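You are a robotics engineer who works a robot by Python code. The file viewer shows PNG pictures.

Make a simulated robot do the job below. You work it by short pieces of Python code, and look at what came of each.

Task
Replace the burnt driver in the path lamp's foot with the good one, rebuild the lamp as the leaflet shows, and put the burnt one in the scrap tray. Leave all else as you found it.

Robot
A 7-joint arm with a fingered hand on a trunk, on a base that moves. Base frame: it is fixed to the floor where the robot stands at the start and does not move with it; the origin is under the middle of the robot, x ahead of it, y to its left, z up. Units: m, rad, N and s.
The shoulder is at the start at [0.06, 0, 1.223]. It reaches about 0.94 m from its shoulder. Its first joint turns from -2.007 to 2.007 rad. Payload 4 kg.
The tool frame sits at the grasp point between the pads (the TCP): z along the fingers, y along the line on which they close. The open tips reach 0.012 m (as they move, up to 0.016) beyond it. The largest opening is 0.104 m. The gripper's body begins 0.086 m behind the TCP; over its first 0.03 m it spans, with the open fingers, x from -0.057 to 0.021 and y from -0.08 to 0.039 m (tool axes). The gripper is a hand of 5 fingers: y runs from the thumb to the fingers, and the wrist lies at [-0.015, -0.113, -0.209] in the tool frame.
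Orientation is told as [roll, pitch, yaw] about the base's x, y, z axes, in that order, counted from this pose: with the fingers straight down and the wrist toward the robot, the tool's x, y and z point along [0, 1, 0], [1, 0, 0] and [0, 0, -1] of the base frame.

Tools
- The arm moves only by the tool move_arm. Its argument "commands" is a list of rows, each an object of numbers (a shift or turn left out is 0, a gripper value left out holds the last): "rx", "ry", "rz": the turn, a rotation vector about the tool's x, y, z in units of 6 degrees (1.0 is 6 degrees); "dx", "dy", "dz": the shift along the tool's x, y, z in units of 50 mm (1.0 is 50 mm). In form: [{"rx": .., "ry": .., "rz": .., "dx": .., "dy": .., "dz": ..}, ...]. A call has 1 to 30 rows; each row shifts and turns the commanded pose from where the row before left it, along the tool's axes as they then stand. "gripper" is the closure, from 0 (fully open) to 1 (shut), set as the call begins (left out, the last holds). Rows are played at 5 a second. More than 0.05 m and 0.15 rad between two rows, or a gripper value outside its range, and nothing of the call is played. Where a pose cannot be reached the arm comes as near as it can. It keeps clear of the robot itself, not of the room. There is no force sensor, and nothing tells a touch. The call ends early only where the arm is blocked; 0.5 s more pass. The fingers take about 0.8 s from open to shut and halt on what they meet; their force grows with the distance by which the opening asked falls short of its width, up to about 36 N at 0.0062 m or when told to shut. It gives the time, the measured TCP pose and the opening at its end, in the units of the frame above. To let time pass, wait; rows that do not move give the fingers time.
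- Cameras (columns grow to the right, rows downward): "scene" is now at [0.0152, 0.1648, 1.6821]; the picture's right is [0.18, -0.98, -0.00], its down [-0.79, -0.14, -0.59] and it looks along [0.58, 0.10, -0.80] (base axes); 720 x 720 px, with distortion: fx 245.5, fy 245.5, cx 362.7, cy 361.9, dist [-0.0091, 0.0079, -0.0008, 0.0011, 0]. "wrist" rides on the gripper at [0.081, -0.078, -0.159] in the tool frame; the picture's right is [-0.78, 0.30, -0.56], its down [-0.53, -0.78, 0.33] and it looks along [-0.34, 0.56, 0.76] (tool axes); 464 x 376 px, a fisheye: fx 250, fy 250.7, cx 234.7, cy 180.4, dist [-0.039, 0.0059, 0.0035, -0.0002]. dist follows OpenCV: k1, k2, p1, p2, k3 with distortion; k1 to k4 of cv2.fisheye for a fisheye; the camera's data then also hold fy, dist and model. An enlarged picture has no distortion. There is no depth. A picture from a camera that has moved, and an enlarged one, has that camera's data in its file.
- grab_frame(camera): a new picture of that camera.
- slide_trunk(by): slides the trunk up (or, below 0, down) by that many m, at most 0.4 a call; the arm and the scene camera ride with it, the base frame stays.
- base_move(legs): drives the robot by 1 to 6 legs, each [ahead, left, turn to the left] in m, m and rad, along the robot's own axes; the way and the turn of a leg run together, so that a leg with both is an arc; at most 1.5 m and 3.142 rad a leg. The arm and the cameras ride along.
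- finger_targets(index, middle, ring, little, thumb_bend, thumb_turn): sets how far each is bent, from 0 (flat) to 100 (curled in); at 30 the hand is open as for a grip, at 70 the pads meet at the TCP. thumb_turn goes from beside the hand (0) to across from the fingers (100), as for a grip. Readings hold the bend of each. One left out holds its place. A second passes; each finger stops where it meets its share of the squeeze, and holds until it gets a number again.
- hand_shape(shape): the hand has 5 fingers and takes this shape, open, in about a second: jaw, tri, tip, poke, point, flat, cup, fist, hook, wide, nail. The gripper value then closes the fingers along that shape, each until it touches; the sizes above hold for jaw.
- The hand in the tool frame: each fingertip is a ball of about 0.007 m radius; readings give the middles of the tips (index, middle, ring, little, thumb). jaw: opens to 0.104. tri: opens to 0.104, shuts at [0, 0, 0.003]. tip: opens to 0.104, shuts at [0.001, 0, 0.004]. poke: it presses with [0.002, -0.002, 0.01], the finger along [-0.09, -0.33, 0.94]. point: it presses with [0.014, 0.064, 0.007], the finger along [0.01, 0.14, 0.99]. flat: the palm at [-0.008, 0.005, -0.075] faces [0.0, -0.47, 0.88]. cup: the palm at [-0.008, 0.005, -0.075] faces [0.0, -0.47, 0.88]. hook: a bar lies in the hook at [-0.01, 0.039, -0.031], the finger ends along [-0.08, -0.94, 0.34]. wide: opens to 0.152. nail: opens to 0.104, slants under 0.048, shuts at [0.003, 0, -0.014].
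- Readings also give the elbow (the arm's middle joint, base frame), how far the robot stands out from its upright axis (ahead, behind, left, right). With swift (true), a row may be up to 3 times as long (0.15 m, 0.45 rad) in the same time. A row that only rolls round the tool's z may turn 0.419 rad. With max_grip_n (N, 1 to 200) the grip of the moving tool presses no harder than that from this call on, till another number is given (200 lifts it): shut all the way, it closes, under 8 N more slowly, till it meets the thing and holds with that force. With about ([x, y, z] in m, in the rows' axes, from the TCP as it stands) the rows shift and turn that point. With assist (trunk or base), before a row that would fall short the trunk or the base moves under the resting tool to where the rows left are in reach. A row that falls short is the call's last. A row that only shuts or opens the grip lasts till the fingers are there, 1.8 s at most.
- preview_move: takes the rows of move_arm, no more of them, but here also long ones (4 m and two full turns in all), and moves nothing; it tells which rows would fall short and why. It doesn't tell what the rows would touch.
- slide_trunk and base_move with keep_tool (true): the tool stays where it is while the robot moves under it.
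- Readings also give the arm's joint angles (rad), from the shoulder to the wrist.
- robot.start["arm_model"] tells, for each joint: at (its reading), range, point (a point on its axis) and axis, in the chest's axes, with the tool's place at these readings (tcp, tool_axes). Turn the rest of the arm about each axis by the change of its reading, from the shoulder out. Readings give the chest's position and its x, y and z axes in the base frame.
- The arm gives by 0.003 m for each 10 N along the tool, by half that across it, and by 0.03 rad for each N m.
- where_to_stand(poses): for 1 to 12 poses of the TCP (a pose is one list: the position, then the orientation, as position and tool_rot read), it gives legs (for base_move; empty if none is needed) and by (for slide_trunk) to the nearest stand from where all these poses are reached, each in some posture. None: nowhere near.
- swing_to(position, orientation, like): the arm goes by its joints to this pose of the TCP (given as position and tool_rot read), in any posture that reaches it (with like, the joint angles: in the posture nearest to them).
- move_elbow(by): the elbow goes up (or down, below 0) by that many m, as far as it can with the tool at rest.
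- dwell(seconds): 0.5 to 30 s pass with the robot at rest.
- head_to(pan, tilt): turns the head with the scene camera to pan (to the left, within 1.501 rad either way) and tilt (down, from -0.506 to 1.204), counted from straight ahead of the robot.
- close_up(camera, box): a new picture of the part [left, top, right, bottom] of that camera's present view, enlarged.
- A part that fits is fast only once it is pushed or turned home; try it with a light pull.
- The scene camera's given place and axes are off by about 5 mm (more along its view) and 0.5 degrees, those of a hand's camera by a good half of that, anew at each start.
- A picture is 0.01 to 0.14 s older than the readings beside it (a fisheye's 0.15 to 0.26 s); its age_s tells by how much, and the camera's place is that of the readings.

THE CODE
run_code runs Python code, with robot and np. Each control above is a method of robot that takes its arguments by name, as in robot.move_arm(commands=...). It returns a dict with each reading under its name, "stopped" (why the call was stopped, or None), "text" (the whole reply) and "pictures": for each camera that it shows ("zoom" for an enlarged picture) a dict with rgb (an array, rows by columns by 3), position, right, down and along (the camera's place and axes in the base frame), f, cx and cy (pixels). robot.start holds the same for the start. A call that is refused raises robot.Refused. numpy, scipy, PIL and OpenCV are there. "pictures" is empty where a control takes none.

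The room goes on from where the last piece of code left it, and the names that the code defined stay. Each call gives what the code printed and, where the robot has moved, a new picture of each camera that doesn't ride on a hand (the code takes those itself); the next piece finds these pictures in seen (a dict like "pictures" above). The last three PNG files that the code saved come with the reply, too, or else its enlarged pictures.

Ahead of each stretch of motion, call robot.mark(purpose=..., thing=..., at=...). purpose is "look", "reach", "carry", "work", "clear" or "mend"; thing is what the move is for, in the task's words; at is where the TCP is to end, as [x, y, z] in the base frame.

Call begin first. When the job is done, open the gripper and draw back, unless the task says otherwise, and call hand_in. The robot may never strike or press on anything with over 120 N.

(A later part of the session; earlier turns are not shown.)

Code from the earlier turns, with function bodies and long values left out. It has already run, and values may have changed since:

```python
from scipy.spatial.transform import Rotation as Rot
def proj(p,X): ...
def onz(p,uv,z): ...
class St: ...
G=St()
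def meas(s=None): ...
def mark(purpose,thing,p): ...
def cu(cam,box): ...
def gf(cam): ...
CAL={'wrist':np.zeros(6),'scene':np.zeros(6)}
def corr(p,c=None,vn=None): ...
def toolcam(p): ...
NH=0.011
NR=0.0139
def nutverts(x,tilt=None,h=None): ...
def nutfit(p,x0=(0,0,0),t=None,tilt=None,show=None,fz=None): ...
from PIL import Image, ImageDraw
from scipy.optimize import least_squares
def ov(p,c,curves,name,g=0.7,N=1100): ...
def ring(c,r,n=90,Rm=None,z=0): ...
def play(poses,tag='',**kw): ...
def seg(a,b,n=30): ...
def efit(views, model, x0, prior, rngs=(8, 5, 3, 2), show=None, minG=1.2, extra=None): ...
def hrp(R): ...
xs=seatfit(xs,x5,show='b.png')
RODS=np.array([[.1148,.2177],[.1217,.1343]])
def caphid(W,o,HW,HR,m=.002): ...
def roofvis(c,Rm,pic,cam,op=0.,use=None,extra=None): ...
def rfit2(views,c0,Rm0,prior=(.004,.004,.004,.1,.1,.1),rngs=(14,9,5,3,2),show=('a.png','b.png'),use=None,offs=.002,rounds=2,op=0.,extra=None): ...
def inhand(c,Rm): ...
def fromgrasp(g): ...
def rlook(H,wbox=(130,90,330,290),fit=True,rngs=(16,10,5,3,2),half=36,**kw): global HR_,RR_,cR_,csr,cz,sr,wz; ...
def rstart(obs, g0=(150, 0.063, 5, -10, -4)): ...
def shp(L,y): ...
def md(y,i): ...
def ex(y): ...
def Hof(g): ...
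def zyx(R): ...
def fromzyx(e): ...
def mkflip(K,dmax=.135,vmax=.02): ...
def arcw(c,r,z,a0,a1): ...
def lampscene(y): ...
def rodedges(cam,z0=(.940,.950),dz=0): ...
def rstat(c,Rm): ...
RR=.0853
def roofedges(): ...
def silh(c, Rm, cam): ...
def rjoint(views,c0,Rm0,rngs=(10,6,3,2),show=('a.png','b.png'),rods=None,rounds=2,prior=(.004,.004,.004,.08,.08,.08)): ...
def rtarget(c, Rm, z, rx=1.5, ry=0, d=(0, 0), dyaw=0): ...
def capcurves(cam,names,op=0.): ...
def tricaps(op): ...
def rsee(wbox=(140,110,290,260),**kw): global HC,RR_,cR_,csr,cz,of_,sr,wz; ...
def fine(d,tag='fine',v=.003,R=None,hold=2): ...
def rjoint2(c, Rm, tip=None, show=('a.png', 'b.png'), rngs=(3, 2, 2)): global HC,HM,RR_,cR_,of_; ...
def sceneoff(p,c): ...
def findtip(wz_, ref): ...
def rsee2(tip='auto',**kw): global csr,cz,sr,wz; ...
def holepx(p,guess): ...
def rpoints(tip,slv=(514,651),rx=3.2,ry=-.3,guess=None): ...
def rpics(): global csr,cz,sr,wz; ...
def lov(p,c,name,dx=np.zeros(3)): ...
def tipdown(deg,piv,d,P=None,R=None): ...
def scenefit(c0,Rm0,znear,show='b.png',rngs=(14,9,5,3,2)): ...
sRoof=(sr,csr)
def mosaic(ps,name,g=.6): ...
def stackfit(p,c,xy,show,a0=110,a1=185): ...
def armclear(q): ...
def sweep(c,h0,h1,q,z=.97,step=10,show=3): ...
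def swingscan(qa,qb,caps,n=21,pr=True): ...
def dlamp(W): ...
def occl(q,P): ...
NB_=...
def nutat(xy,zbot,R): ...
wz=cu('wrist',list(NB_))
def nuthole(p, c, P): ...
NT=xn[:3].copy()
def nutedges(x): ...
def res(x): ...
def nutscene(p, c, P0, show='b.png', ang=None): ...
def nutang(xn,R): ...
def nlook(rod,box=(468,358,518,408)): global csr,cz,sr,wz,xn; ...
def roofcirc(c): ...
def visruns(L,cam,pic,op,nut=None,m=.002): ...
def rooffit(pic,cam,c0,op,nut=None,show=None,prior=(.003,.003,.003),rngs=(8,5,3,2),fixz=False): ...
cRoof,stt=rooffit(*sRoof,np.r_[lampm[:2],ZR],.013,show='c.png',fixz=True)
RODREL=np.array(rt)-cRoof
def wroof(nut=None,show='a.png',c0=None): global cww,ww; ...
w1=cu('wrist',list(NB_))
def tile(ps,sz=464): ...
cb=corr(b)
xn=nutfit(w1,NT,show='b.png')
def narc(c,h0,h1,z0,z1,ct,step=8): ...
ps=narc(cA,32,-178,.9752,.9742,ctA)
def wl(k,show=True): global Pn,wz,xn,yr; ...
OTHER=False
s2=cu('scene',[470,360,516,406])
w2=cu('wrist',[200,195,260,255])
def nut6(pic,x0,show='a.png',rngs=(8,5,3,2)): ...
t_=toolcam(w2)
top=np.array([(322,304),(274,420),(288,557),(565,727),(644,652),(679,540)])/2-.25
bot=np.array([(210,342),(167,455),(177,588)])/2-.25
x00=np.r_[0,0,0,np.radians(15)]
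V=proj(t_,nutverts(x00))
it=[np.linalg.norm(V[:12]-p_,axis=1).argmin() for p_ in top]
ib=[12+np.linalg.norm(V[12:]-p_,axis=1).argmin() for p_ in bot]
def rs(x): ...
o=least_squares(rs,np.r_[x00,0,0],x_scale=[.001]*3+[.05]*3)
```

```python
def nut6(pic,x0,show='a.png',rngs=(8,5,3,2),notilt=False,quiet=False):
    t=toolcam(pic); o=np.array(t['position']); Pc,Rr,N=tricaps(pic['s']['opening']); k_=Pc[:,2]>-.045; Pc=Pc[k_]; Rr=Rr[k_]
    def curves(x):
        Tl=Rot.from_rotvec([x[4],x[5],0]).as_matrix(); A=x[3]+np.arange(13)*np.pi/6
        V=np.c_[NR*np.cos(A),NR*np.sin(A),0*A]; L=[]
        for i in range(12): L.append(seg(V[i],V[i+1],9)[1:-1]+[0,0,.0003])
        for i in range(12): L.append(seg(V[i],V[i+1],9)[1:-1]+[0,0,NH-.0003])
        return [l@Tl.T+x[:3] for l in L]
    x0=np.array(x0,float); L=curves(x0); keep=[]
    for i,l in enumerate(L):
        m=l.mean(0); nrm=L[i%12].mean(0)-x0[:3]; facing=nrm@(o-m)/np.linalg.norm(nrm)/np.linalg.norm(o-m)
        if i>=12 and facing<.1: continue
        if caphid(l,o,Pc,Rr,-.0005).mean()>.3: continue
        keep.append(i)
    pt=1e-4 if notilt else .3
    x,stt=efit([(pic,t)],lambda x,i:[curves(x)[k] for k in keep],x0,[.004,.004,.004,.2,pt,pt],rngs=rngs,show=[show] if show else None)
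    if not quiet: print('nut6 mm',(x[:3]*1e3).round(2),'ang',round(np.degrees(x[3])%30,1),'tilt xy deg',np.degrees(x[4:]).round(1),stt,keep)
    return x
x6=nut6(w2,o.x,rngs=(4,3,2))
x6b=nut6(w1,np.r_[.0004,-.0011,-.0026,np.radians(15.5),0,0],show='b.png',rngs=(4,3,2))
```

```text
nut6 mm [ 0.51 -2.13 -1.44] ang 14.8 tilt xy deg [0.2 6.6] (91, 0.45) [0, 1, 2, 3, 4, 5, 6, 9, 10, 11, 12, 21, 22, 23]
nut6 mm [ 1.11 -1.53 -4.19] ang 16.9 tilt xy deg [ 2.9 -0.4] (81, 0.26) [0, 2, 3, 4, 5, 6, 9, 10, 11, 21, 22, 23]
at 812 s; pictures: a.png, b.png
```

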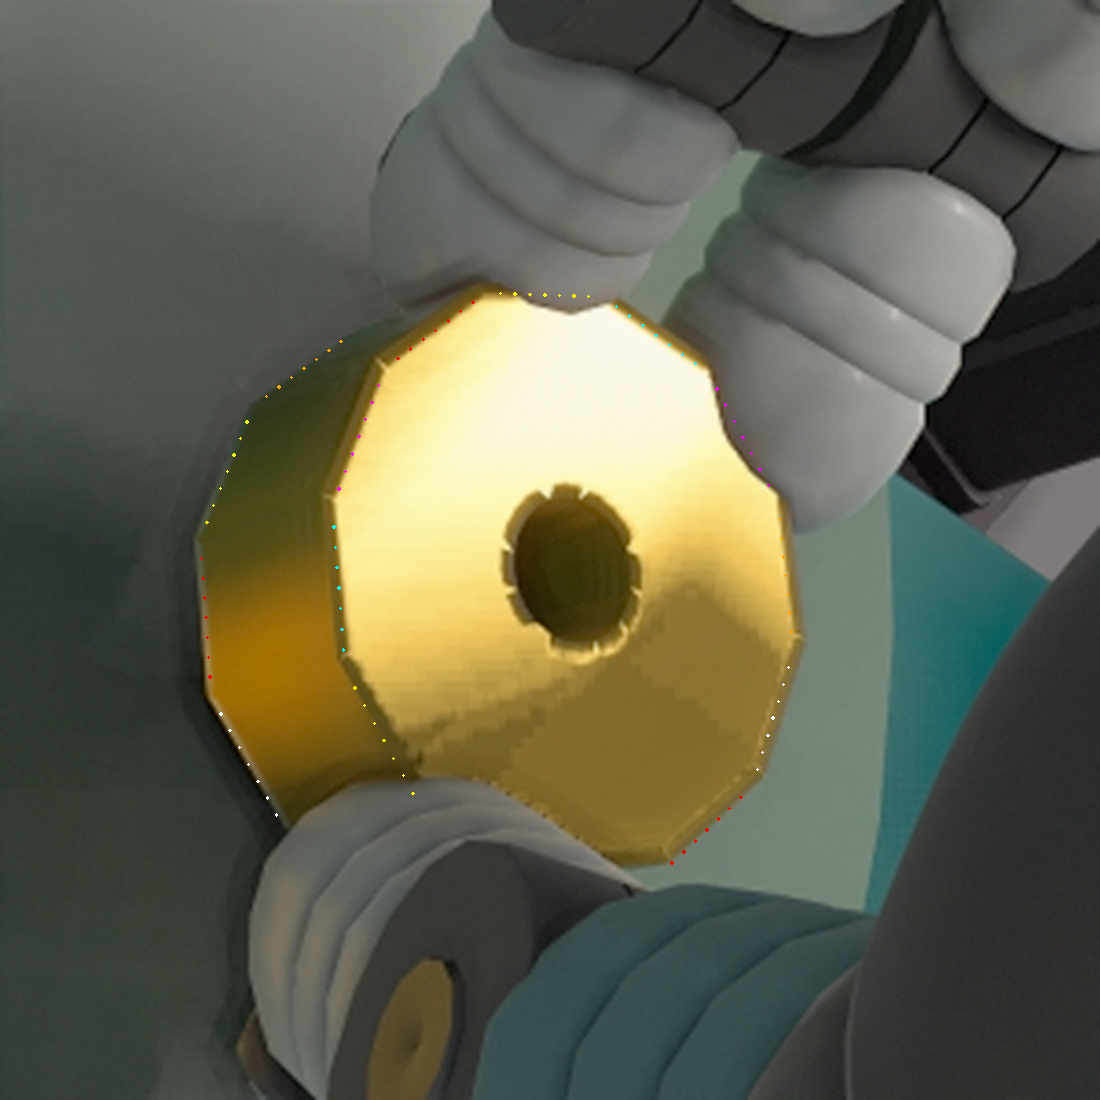

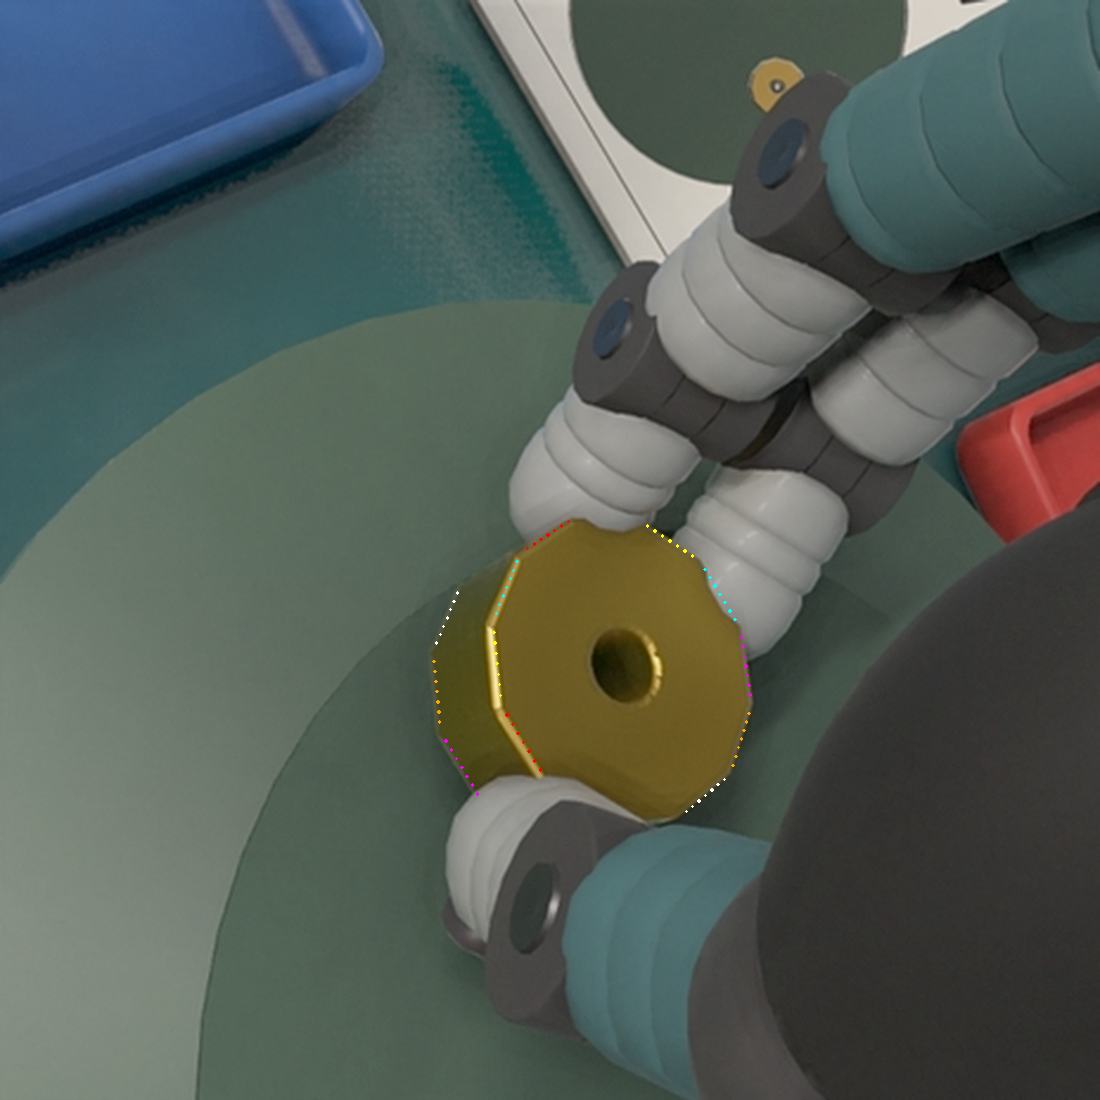

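```python
def wl(k,x0=None,show=True):
    global wz,xn,Pn,yr
    wz=cu('wrist',[195,190,265,260]); xn=nut6(wz,x6 if x0 is None else x0,show='a.png' if show else None,rngs=(12,8,5,3,2)); Pm,Rm_=meas(); Pn=Pm+Rm_@xn[:3]
    oth=[np.r_[RODS[1-k],.968]] if OTHER else []
    yr=wroof([Pn]+oth,show='c.png' if show else None)
    print('  nut top',Pn.round(4),'over roof mm %.1f'%((Pn[2]-yr[2])*1e3),'nut-rod',((Pn[:2]-yr[:2]-RODREL[k][:2])*1e3).round(1),'world ang',round(np.degrees(nutang(xn,Rm_))%30,1))
wl(0,show=False)
fine([0,-.002,0],hold=2)
wl(0)
```

```text
nut6 mm [ 0.5  -2.05 -1.28] ang 15.0 tilt xy deg [0.2 6.7] (93, 0.36) [0, 1, 2, 3, 4, 5, 6, 9, 10, 11, 12, 21, 22, 23]
  roof by wrist [ 1.9 -1.9  1.7] (201, 0.51)
  nut top [0.1158 0.2185 0.9774] over roof mm 36.8 nut-rod [-1.1  2.6] world ang 17.0
fine t 813.1 stop None pos [0.1134 0.2189 0.9755] err mm [0.8 2.8 1.3] rot [ 0.23  0.12 -0.09] open 0.0189 q [-0.39  1.59 -1.49  1.19  0.95  1.72  1.9 ] elb [0.09 0.56 1.21]
nut6 mm [ 0.56 -2.59 -2.43] ang 12.2 tilt xy deg [1.1 4.8] (85, 0.4) [0, 1, 2, 3, 4, 5, 9, 10, 11, 12, 21, 22, 23]
  roof by wrist [ 2.3 -2.3  2. ] (202, 0.49)
  nut top [0.116  0.2184 0.9779] over roof mm 37.1 nut-rod [-1.2  2.9] world ang 19.7
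at 813 s; pictures: scene, a.png, c.png
```

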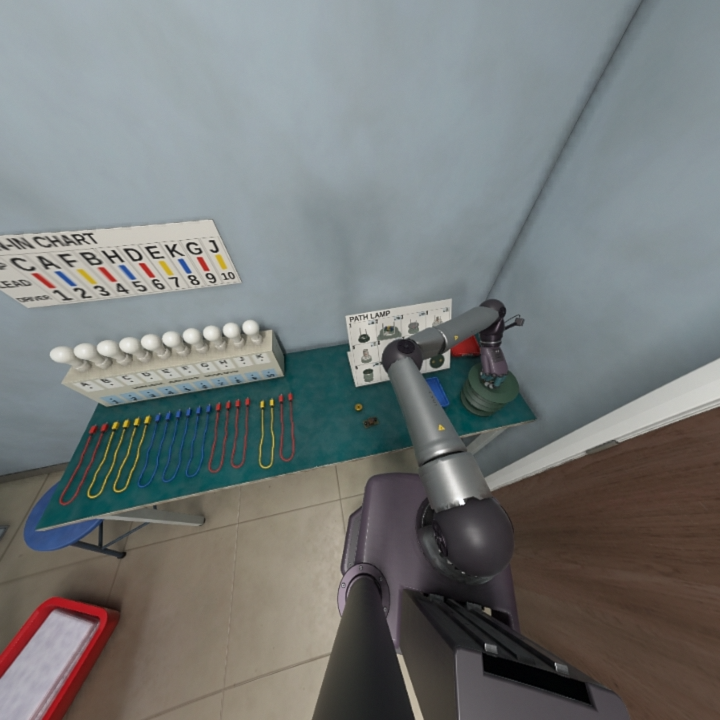

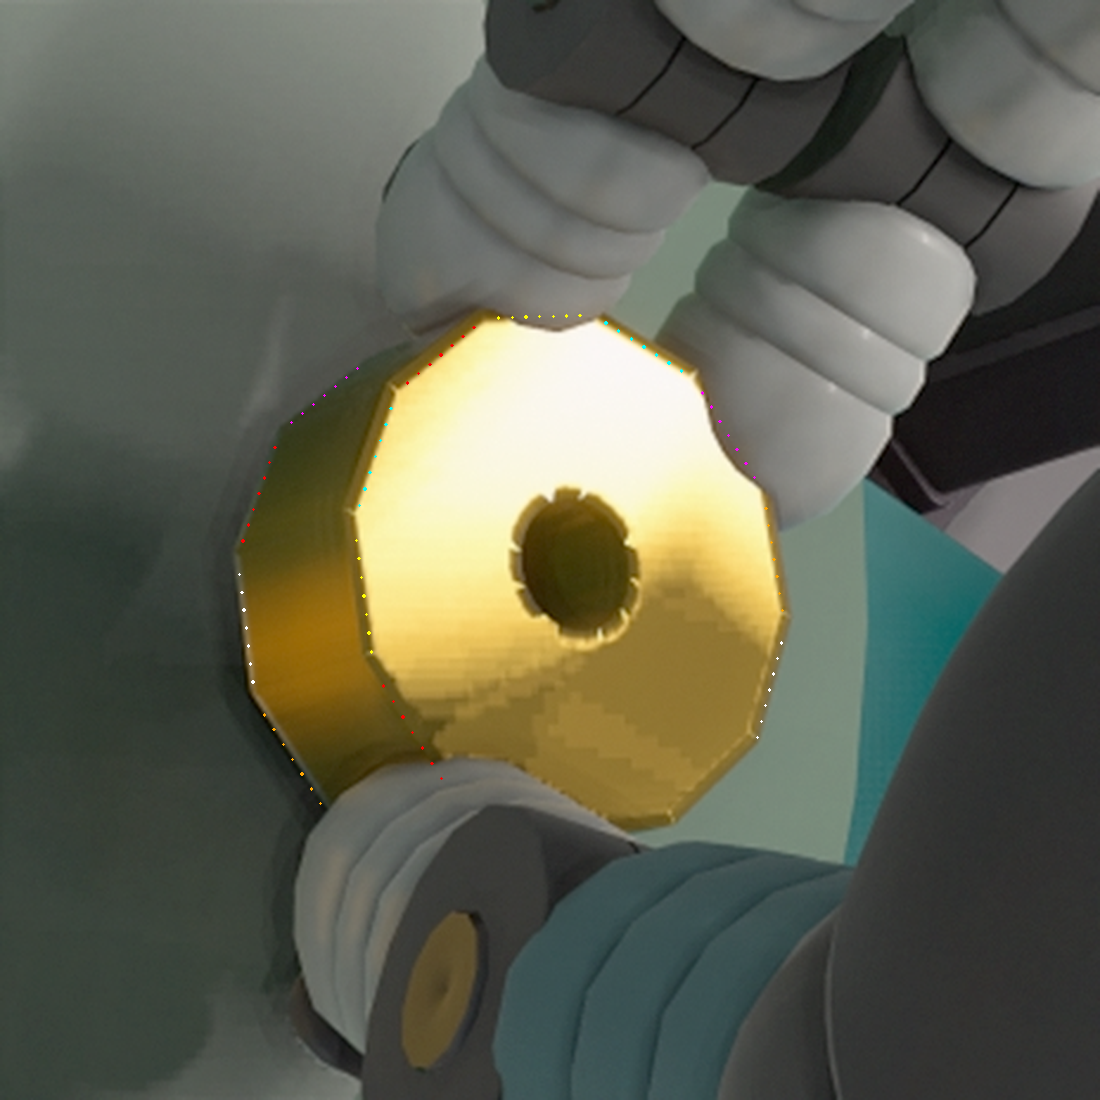

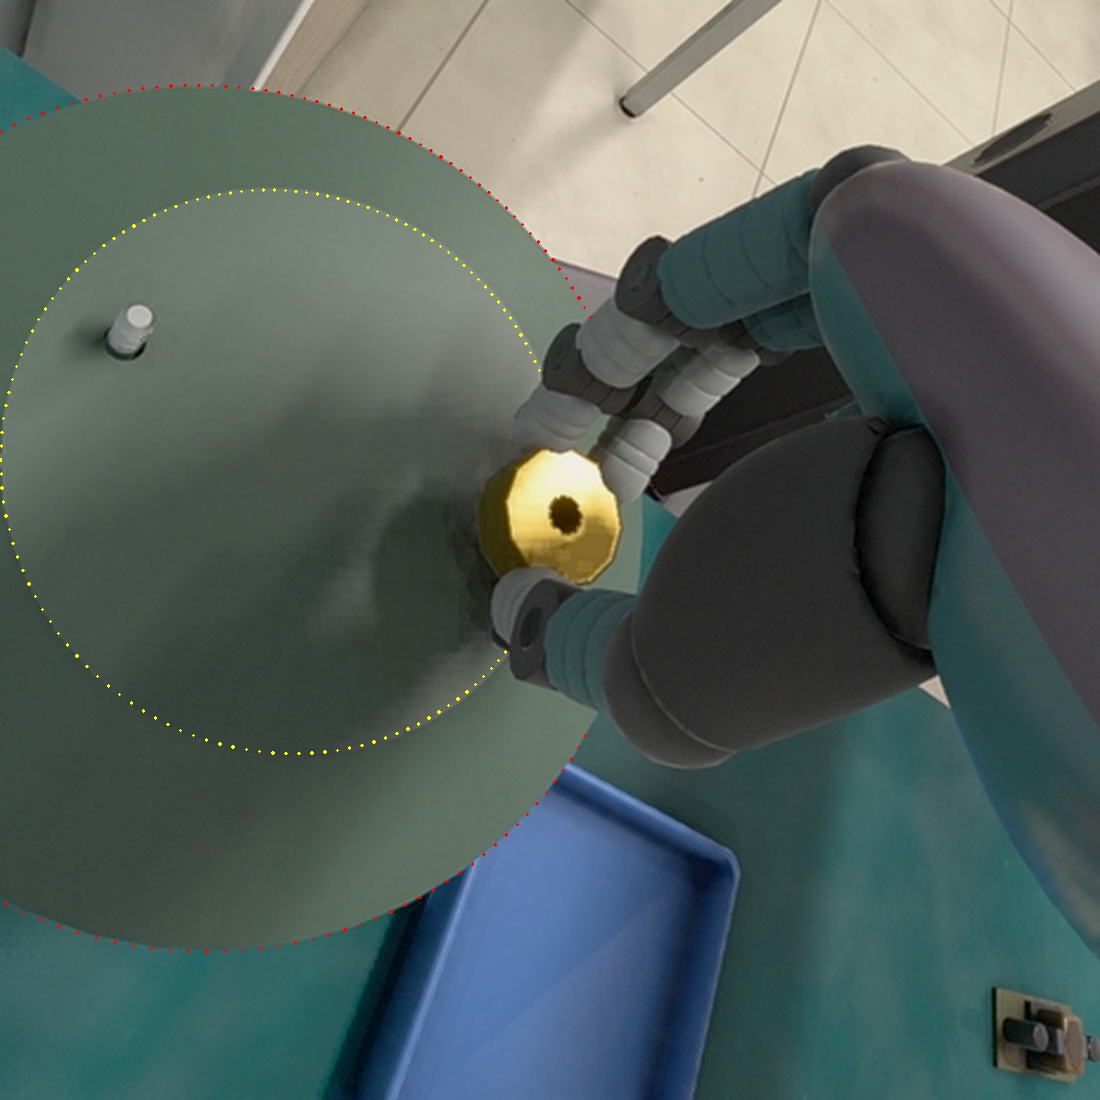

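```python
fine([0,0,.006],v=.002,hold=2)
wl(0,x0=xn)
```

```text
fine t 814.2 stop None pos [0.1133 0.2178 0.9816] err mm [0.7 1.6 1.4] rot [ 0.23  0.12 -0.09] open 0.0197 q [-0.39  1.58 -1.5   1.19  0.94  1.72  1.9 ] elb [0.09 0.56 1.22]
nut6 mm [-0.13 -1.3  -0.59] ang 13.0 tilt xy deg [0.6 3.4] (93, 0.35) [0, 1, 2, 3, 4, 5, 6, 9, 10, 11, 12, 21, 22, 23]
  roof by wrist [ 1.1 -2.5  3.2] (204, 0.51)
  nut top [0.1146 0.2179 0.9822] over roof mm 40.2 nut-rod [-1.5  2.6] world ang 19.0
at 814 s; pictures: scene, a.png, c.png
```

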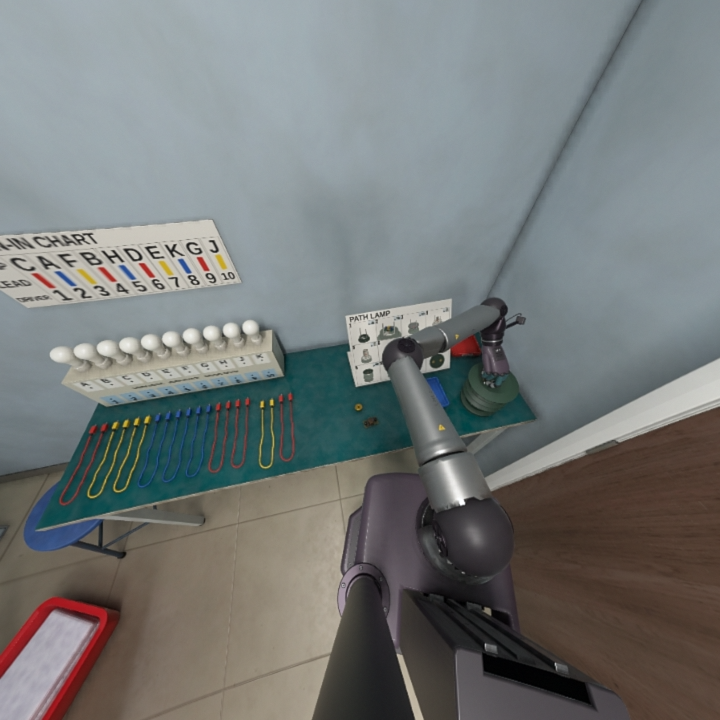

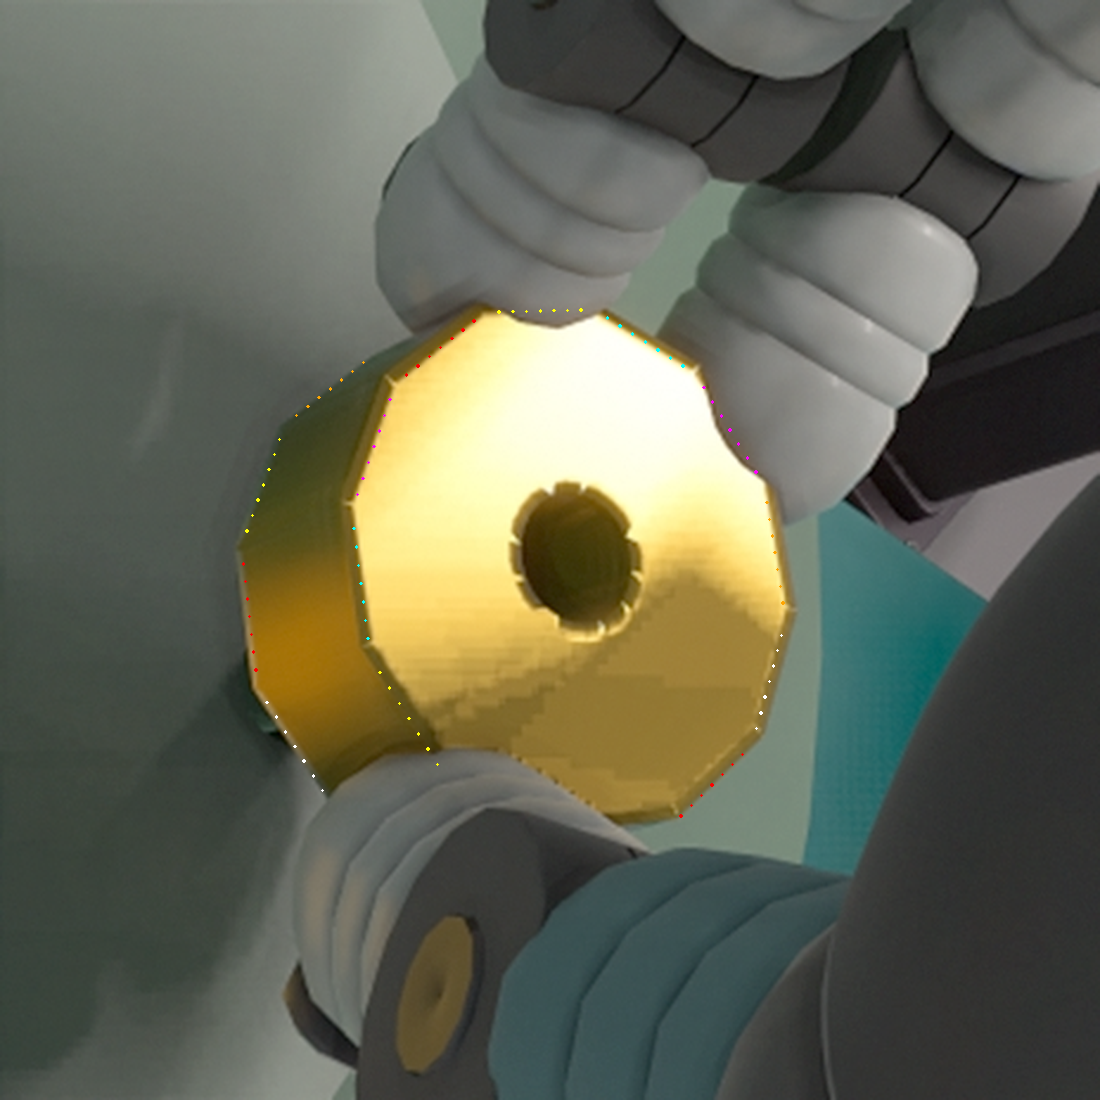

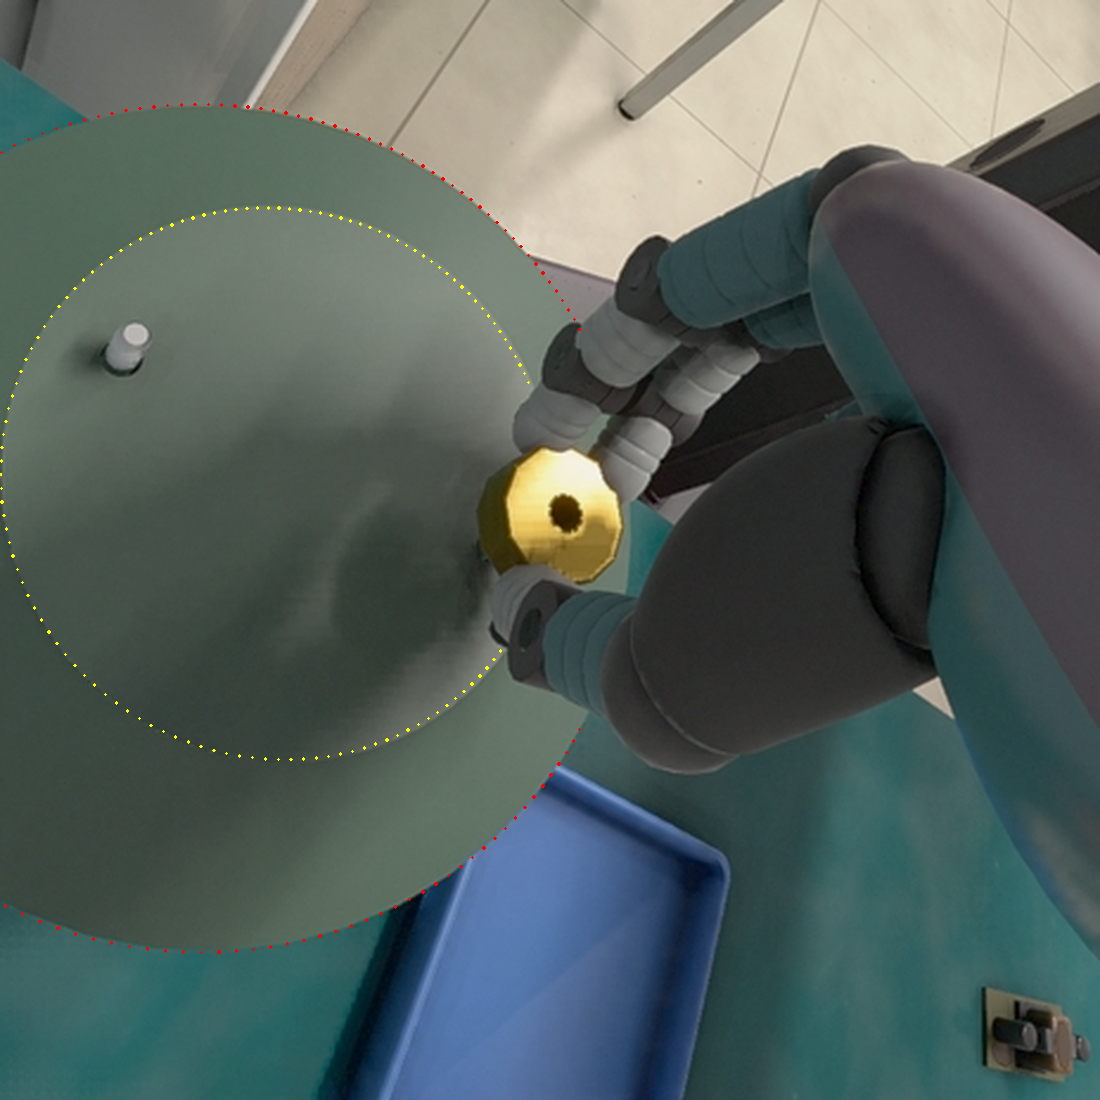

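```python
L=[]
for k,v in list(globals().items()):
    if isinstance(v,dict) and 'rgb' in v and isinstance(v.get('s'),dict):
        t=v['s'].get('time_s')
        if t>760: L.append((t,k,v.get('cam'),round(float(v.get('f',0))),meas(v['s'])[0].round(4).tolist(),hrp(meas(v['s'])[1]).round(0).tolist()))
L.sort(key=lambda x:x[0])
for l in L: print(l)
print(CAL)
```

```text
(760.9, 'cw', 'wrist', 250, [0.2518, 0.352, 0.87], [-88.0, 36.0, 48.0])
(760.9, 'wp', 'wrist', 250, [0.2518, 0.352, 0.87], [-88.0, 36.0, 48.0])
(760.9, 'czm', 'wrist', 502, [0.2518, 0.352, 0.87], [-88.0, 36.0, 48.0])
(767.2, 'wz0', 'wrist', 502, [0.244, 0.3228, 0.9133], [-88.0, 36.0, 48.0])
(767.2, 'cz0', 'wrist', 502, [0.244, 0.3228, 0.9133], [-88.0, 36.0, 48.0])
(777.9, 'wzA', 'wrist', 706, [0.1456, 0.2351, 0.9785], [-117.0, -178.0, 64.0])
(779.2, 'c2', 'scene', 3923, [0.1459, 0.2335, 0.9731], [-117.0, -178.0, 64.0])
(782.1, 'w3', 'wrist', 1731, [0.1444, 0.235, 0.9691], [-117.0, -177.0, 67.0])
(786.6, 'sn', 'scene', 2517, [0.1704, 0.2839, 0.9372], [-118.0, -178.0, 79.0])
(786.6, 'csn', 'scene', 2517, [0.1704, 0.2839, 0.9372], [-118.0, -178.0, 79.0])
(805.2, 'a', 'wrist', 1157, [0.1157, 0.2196, 0.9779], [32.0, 0.0, 0.0])
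(805.2, 'b', 'wrist', 1731, [0.1157, 0.2196, 0.9779], [32.0, 0.0, 0.0])
(805.2, 'd', 'wrist', 1195, [0.1157, 0.2196, 0.9779], [32.0, 0.0, 0.0])
(805.2, 'c', 'scene', 3923, [0.1157, 0.2196, 0.9779], [32.0, 0.0, 0.0])
(805.2, 'sr', 'scene', 3527, [0.1157, 0.2196, 0.9779], [32.0, 0.0, 0.0])
(805.2, 'wf', 'wrist', 250, [0.1157, 0.2196, 0.9779], [32.0, 0.0, 0.0])
(805.2, 's1', 'scene', 3527, [0.1157, 0.2196, 0.9779], [32.0, 0.0, 0.0])
(805.2, 'w1', 'wrist', 897, [0.1157, 0.2196, 0.9779], [32.0, 0.0, 0.0])
(805.2, 'csr', 'scene', 3527, [0.1157, 0.2196, 0.9779], [32.0, 0.0, 0.0])
(805.2, 'cz', 'wrist', 897, [0.1157, 0.2196, 0.9779], [32.0, 0.0, 0.0])
(805.2, 'cb', 'wrist', 1731, [0.1157, 0.2196, 0.9779], [32.0, 0.0, 0.0])
(811.9, 'w2', 'wrist', 1731, [0.1137, 0.2189, 0.9761], [-178.0, -0.0, 0.0])
(811.9, 's2', 'scene', 3834, [0.1137, 0.2189, 0.9761], [-178.0, -0.0, 0.0])
(811.9, 't_', 'wrist', 1731, [0.1137, 0.2189, 0.9761], [-178.0, -0.0, 0.0])
(814.2, 'wz', 'wrist', 1571, [0.1133, 0.2178, 0.9816], [-178.0, -0.0, 0.0])
(814.2, 'ww', 'wrist', 414, [0.1133, 0.2178, 0.9816], [-178.0, -0.0, 0.0])
(814.2, 'cww', 'wrist', 414, [0.1133, 0.2178, 0.9816], [-178.0, -0.0, 0.0])
{'wrist': array([-0.0005, -0.0004, -0.0013, -0.0013, -0.0032, -0.0018]), 'scene': array([ 0.0021, -0.0029, -0.0048,  0.0032,  0.0024,  0.0077])}
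at 814 s; pictures: none, as the robot has not moved
```

```python
def tipfit(pic,cam,P0,r=.00265,show=None,rngs=(8,5,3,2)):
    y,stt=efit([(pic,cam)],lambda y,i:[ring([y[0],y[1],P0[2]],y[2],40)],np.r_[P0[:2],r],[.004,.004,.0004],rngs=rngs,show=[show] if show else None,minG=.8); return y,stt
# present pose
yr=wroof([Pn],show=None)
wfull=gf('wrist'); u=proj(corr(wfull),np.r_[yr[:2]+RODREL[1][:2],yr[2]+.0257]); print(u)
rb=cu('wrist',[u[0]-20,u[1]-20,u[0]+20,u[1]+20]); crb=corr(rb); Image.fromarray(rb['rgb']).resize((928,928),Image.LANCZOS).save('a.png')
print(proj(crb,np.r_[yr[:2]+RODREL[1][:2],yr[2]+.0257])*2)
y32=np.array([0.1168,0.1766,0.9403])
print('h32 tip B rel roof',(onz(cb,(270.3,230.5),y32[2]+.0257)-y32).round(4))
Image.fromarray(sRoof['rgb']).resize((1100,1100),Image.LANCZOS).save('b.png'); print(sRoof['s']['time_s'])
```

```text
roof by wrist [ 1.1 -2.4  3.2] (202, 0.52)
[129.5385 181.3914]
[471.1166 468.8728]
h32 tip B rel roof [ 0.0035 -0.0423  0.0257]
Traceback (most recent call last):
  File "code452", line 10, in <module>
    Image.fromarray(sRoof['rgb']).resize((1100,1100),Image.LANCZOS).save('b.png'); print(sRoof['s']['time_s'])
                    ~~~~~^^^^^^^
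TypeError: tuple indices must be integers or slices, not str
at 814 s; pictures: a.png
```

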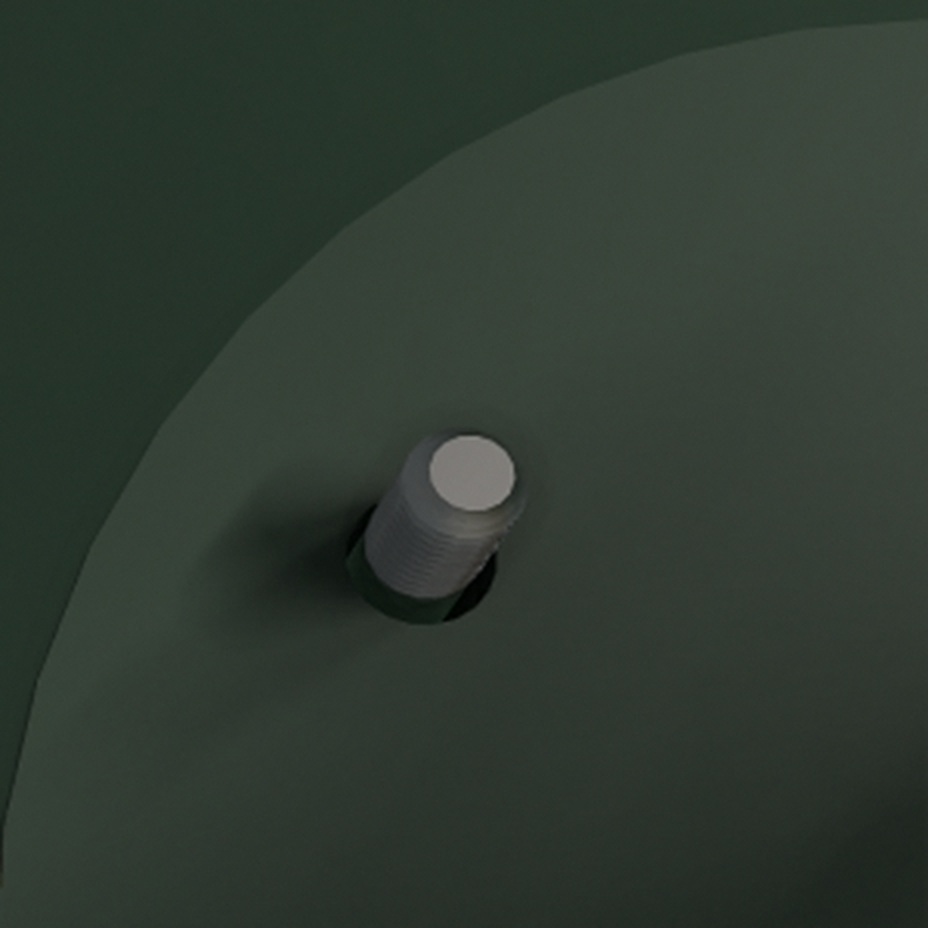

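```python
sp,sc_=sRoof[:2]; print(sp['s']['time_s'], sp['f'])
Y0,stt=efit([(sp,sc_)],lambda y,i:[ring([y[0],y[1],.9388+.003],RR,180)[:]],np.array(cRoof[:2]),[.003,.003],rngs=(4,3,2)); print(Y0,stt)
for k in (0,1):
    y,stt=tipfit(sp,sc_,np.r_[RODS[k],.9645],rngs=(4,3,2)); print(k,y,stt,(y[:2]-cRoof[:2]).round(4),(y[:2]-Y0).round(4))
ov(sp,sc_,[ring([*RODS[0],.9645],.00265,30),ring([*RODS[1],.9645],.00265,30)]+roofcirc(cRoof),'a.png')
im=Image.open('a.png'); print(im.size)
u=proj(sc_,np.r_[RODS[0],.9645])*im.size[0]/sp['rgb'].shape[1]; v=proj(sc_,np.r_[RODS[1],.9645])*im.size[0]/sp['rgb'].shape[1]
W=Image.new('RGB',(1200,600)); W.paste(im.crop((int(u[0]-60),int(u[1]-50),int(u[0]+60),int(u[1]+70))).resize((600,600),Image.LANCZOS),(0,0)); W.paste(im.crop((int(v[0]-60),int(v[1]-50),int(v[0]+60),int(v[1]+70))).resize((600,600),Image.LANCZOS),(600,0)); W.save('b.png')
```

```text
786.6 2449.4
[0.1192 0.1757] (176, 0.63)
0 [0.1151 0.2178 0.0027] (37, 0.39) [-0.004   0.0419] [-0.0041  0.0421]
1 [0.1218 0.1343 0.0029] (40, 0.38) [ 0.0028 -0.0416] [ 0.0026 -0.0413]
(1100, 1100)
at 814 s; pictures: a.png, b.png
```

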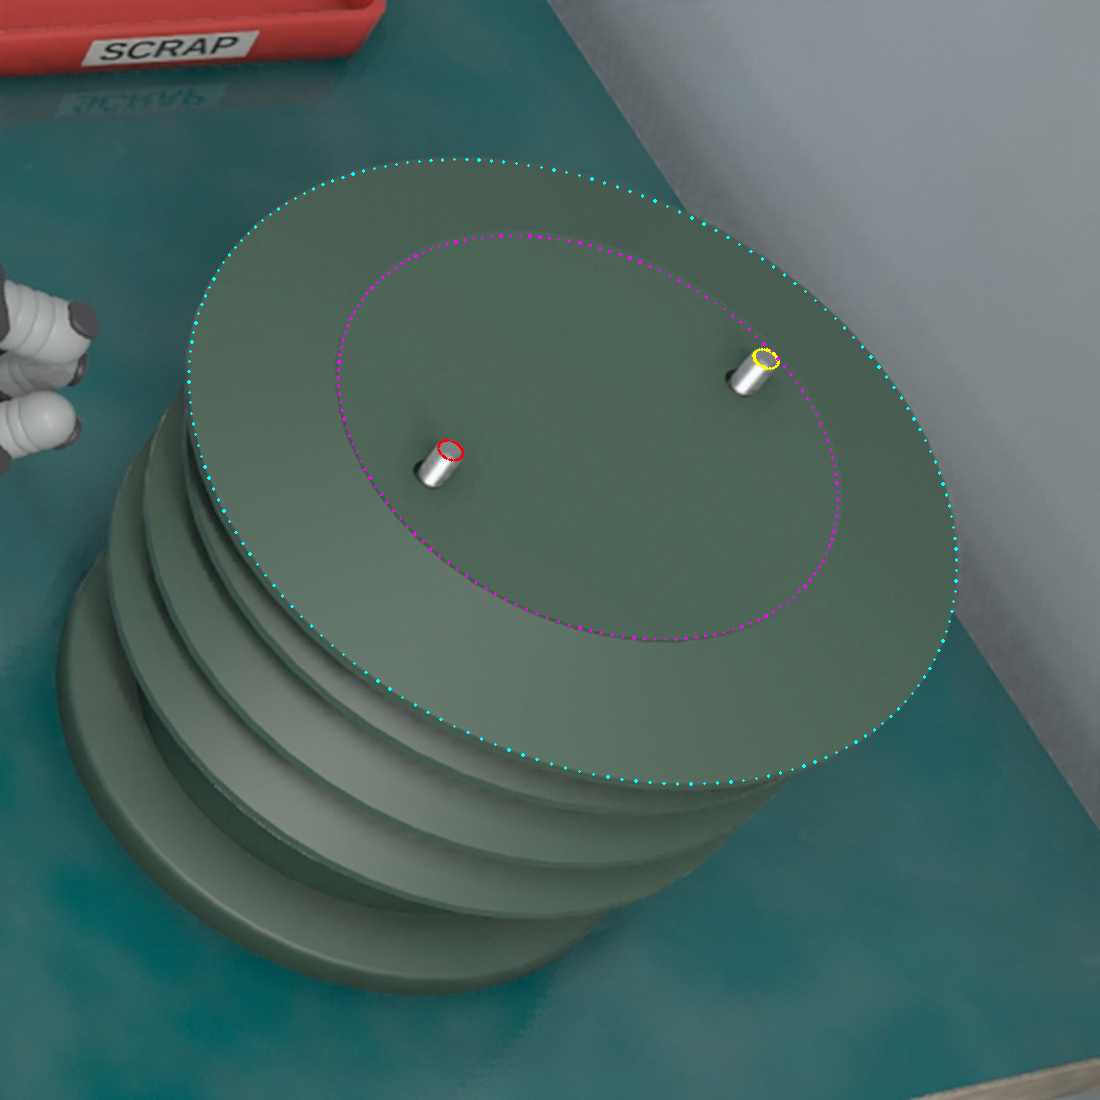

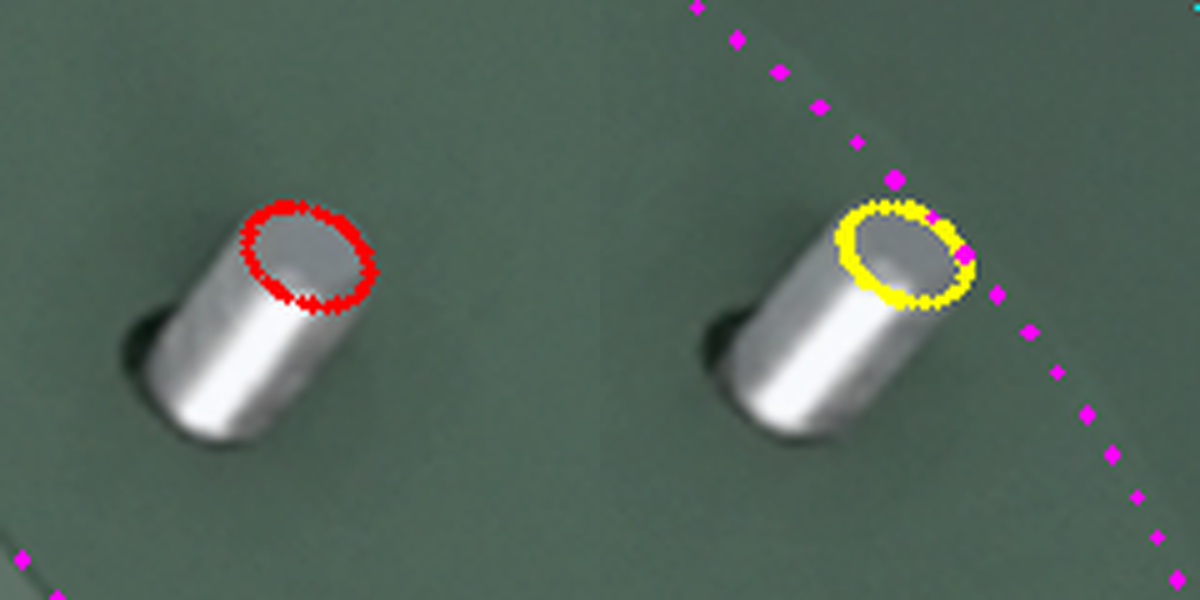

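```python
EH=[(32,np.array([-2.2,.75,1.45])),(-178,np.array([1.9,-1.9,1.7]))]
def wl(k,x0=None,show=True):
    global wz,xn,Pn,yr,xs
    wz=cu('wrist',[195,190,265,260]); xn=nut6(wz,x6 if x0 is None else x0,show='a.png' if show else None,rngs=(12,8,5,3,2)); Pm,Rm_=meas(); Pn=Pm+Rm_@xn[:3]
    oth=[np.r_[RODS[1-k],.968]] if OTHER else []
    yr=wroof([Pn]+oth,show='c.png' if show else None)
    print('  nut top',Pn.round(4),'over roof mm %.1f'%((Pn[2]-yr[2])*1e3),'nut-rod',((Pn[:2]-yr[:2]-RODREL[k][:2])*1e3).round(1),'world ang',round(np.degrees(nutang(xn,Rm_))%30,1))
    try:
        xs=nutfit(cu('wrist',list(NB_)),xn[:3]); P2=Pm+Rm_@xs[:3]; print('  silhouette: over roof %.1f'%((P2[2]-yr[2])*1e3),'nut-rod',((P2[:2]-yr[:2]-RODREL[k][:2])*1e3).round(1))
    except Exception as e: print('  nutfit failed',e)
ct=np.array([0,-.001])
cA=np.array([.1137,.2165])
mark('mend','nut on the left rod',np.r_[cA,.985])
ps=narc(cA,-178,-75,.988,.990,ct); ps[0]=(ps[0][0]-[0,0,.003],ps[0][1])
play(ps+[ps[-1]],'back1'); wl(0,x0=np.r_[0,-.001,-.001,xn[3],0,0]); EH.append((-75,(yr-cRoof)*1e3))
```

```text
back1 t 817.8 stop None pos [0.1145 0.2162 0.991 ] err mm [0.6 0.6 1. ] rot [-0.25  0.05 -0.18] open 0.0185 q [-0.59  1.09 -1.11  1.92  1.51  0.39 -0.42] elb [0.05 0.62 1.39]
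nut6 mm [ 0.5  -1.64 -1.28] ang 12.5 tilt xy deg [0.3 1. ] (77, 0.33) [0, 2, 4, 5, 6, 9, 10, 11, 21, 22, 23]
  roof by wrist [1.4 0.6 1.1] (225, 0.48)
  nut top [0.1146 0.2179 0.9923] over roof mm 52.4 nut-rod [-1.8 -0.5] world ang 2.3
nut mm [-0.25 -0.97  0.41] ang 14.9 n 189 rms 0.35
  silhouette: over roof 50.7 nut-rod [-2.4 -1.4]
at 818 s; pictures: scene, a.png, c.png
```

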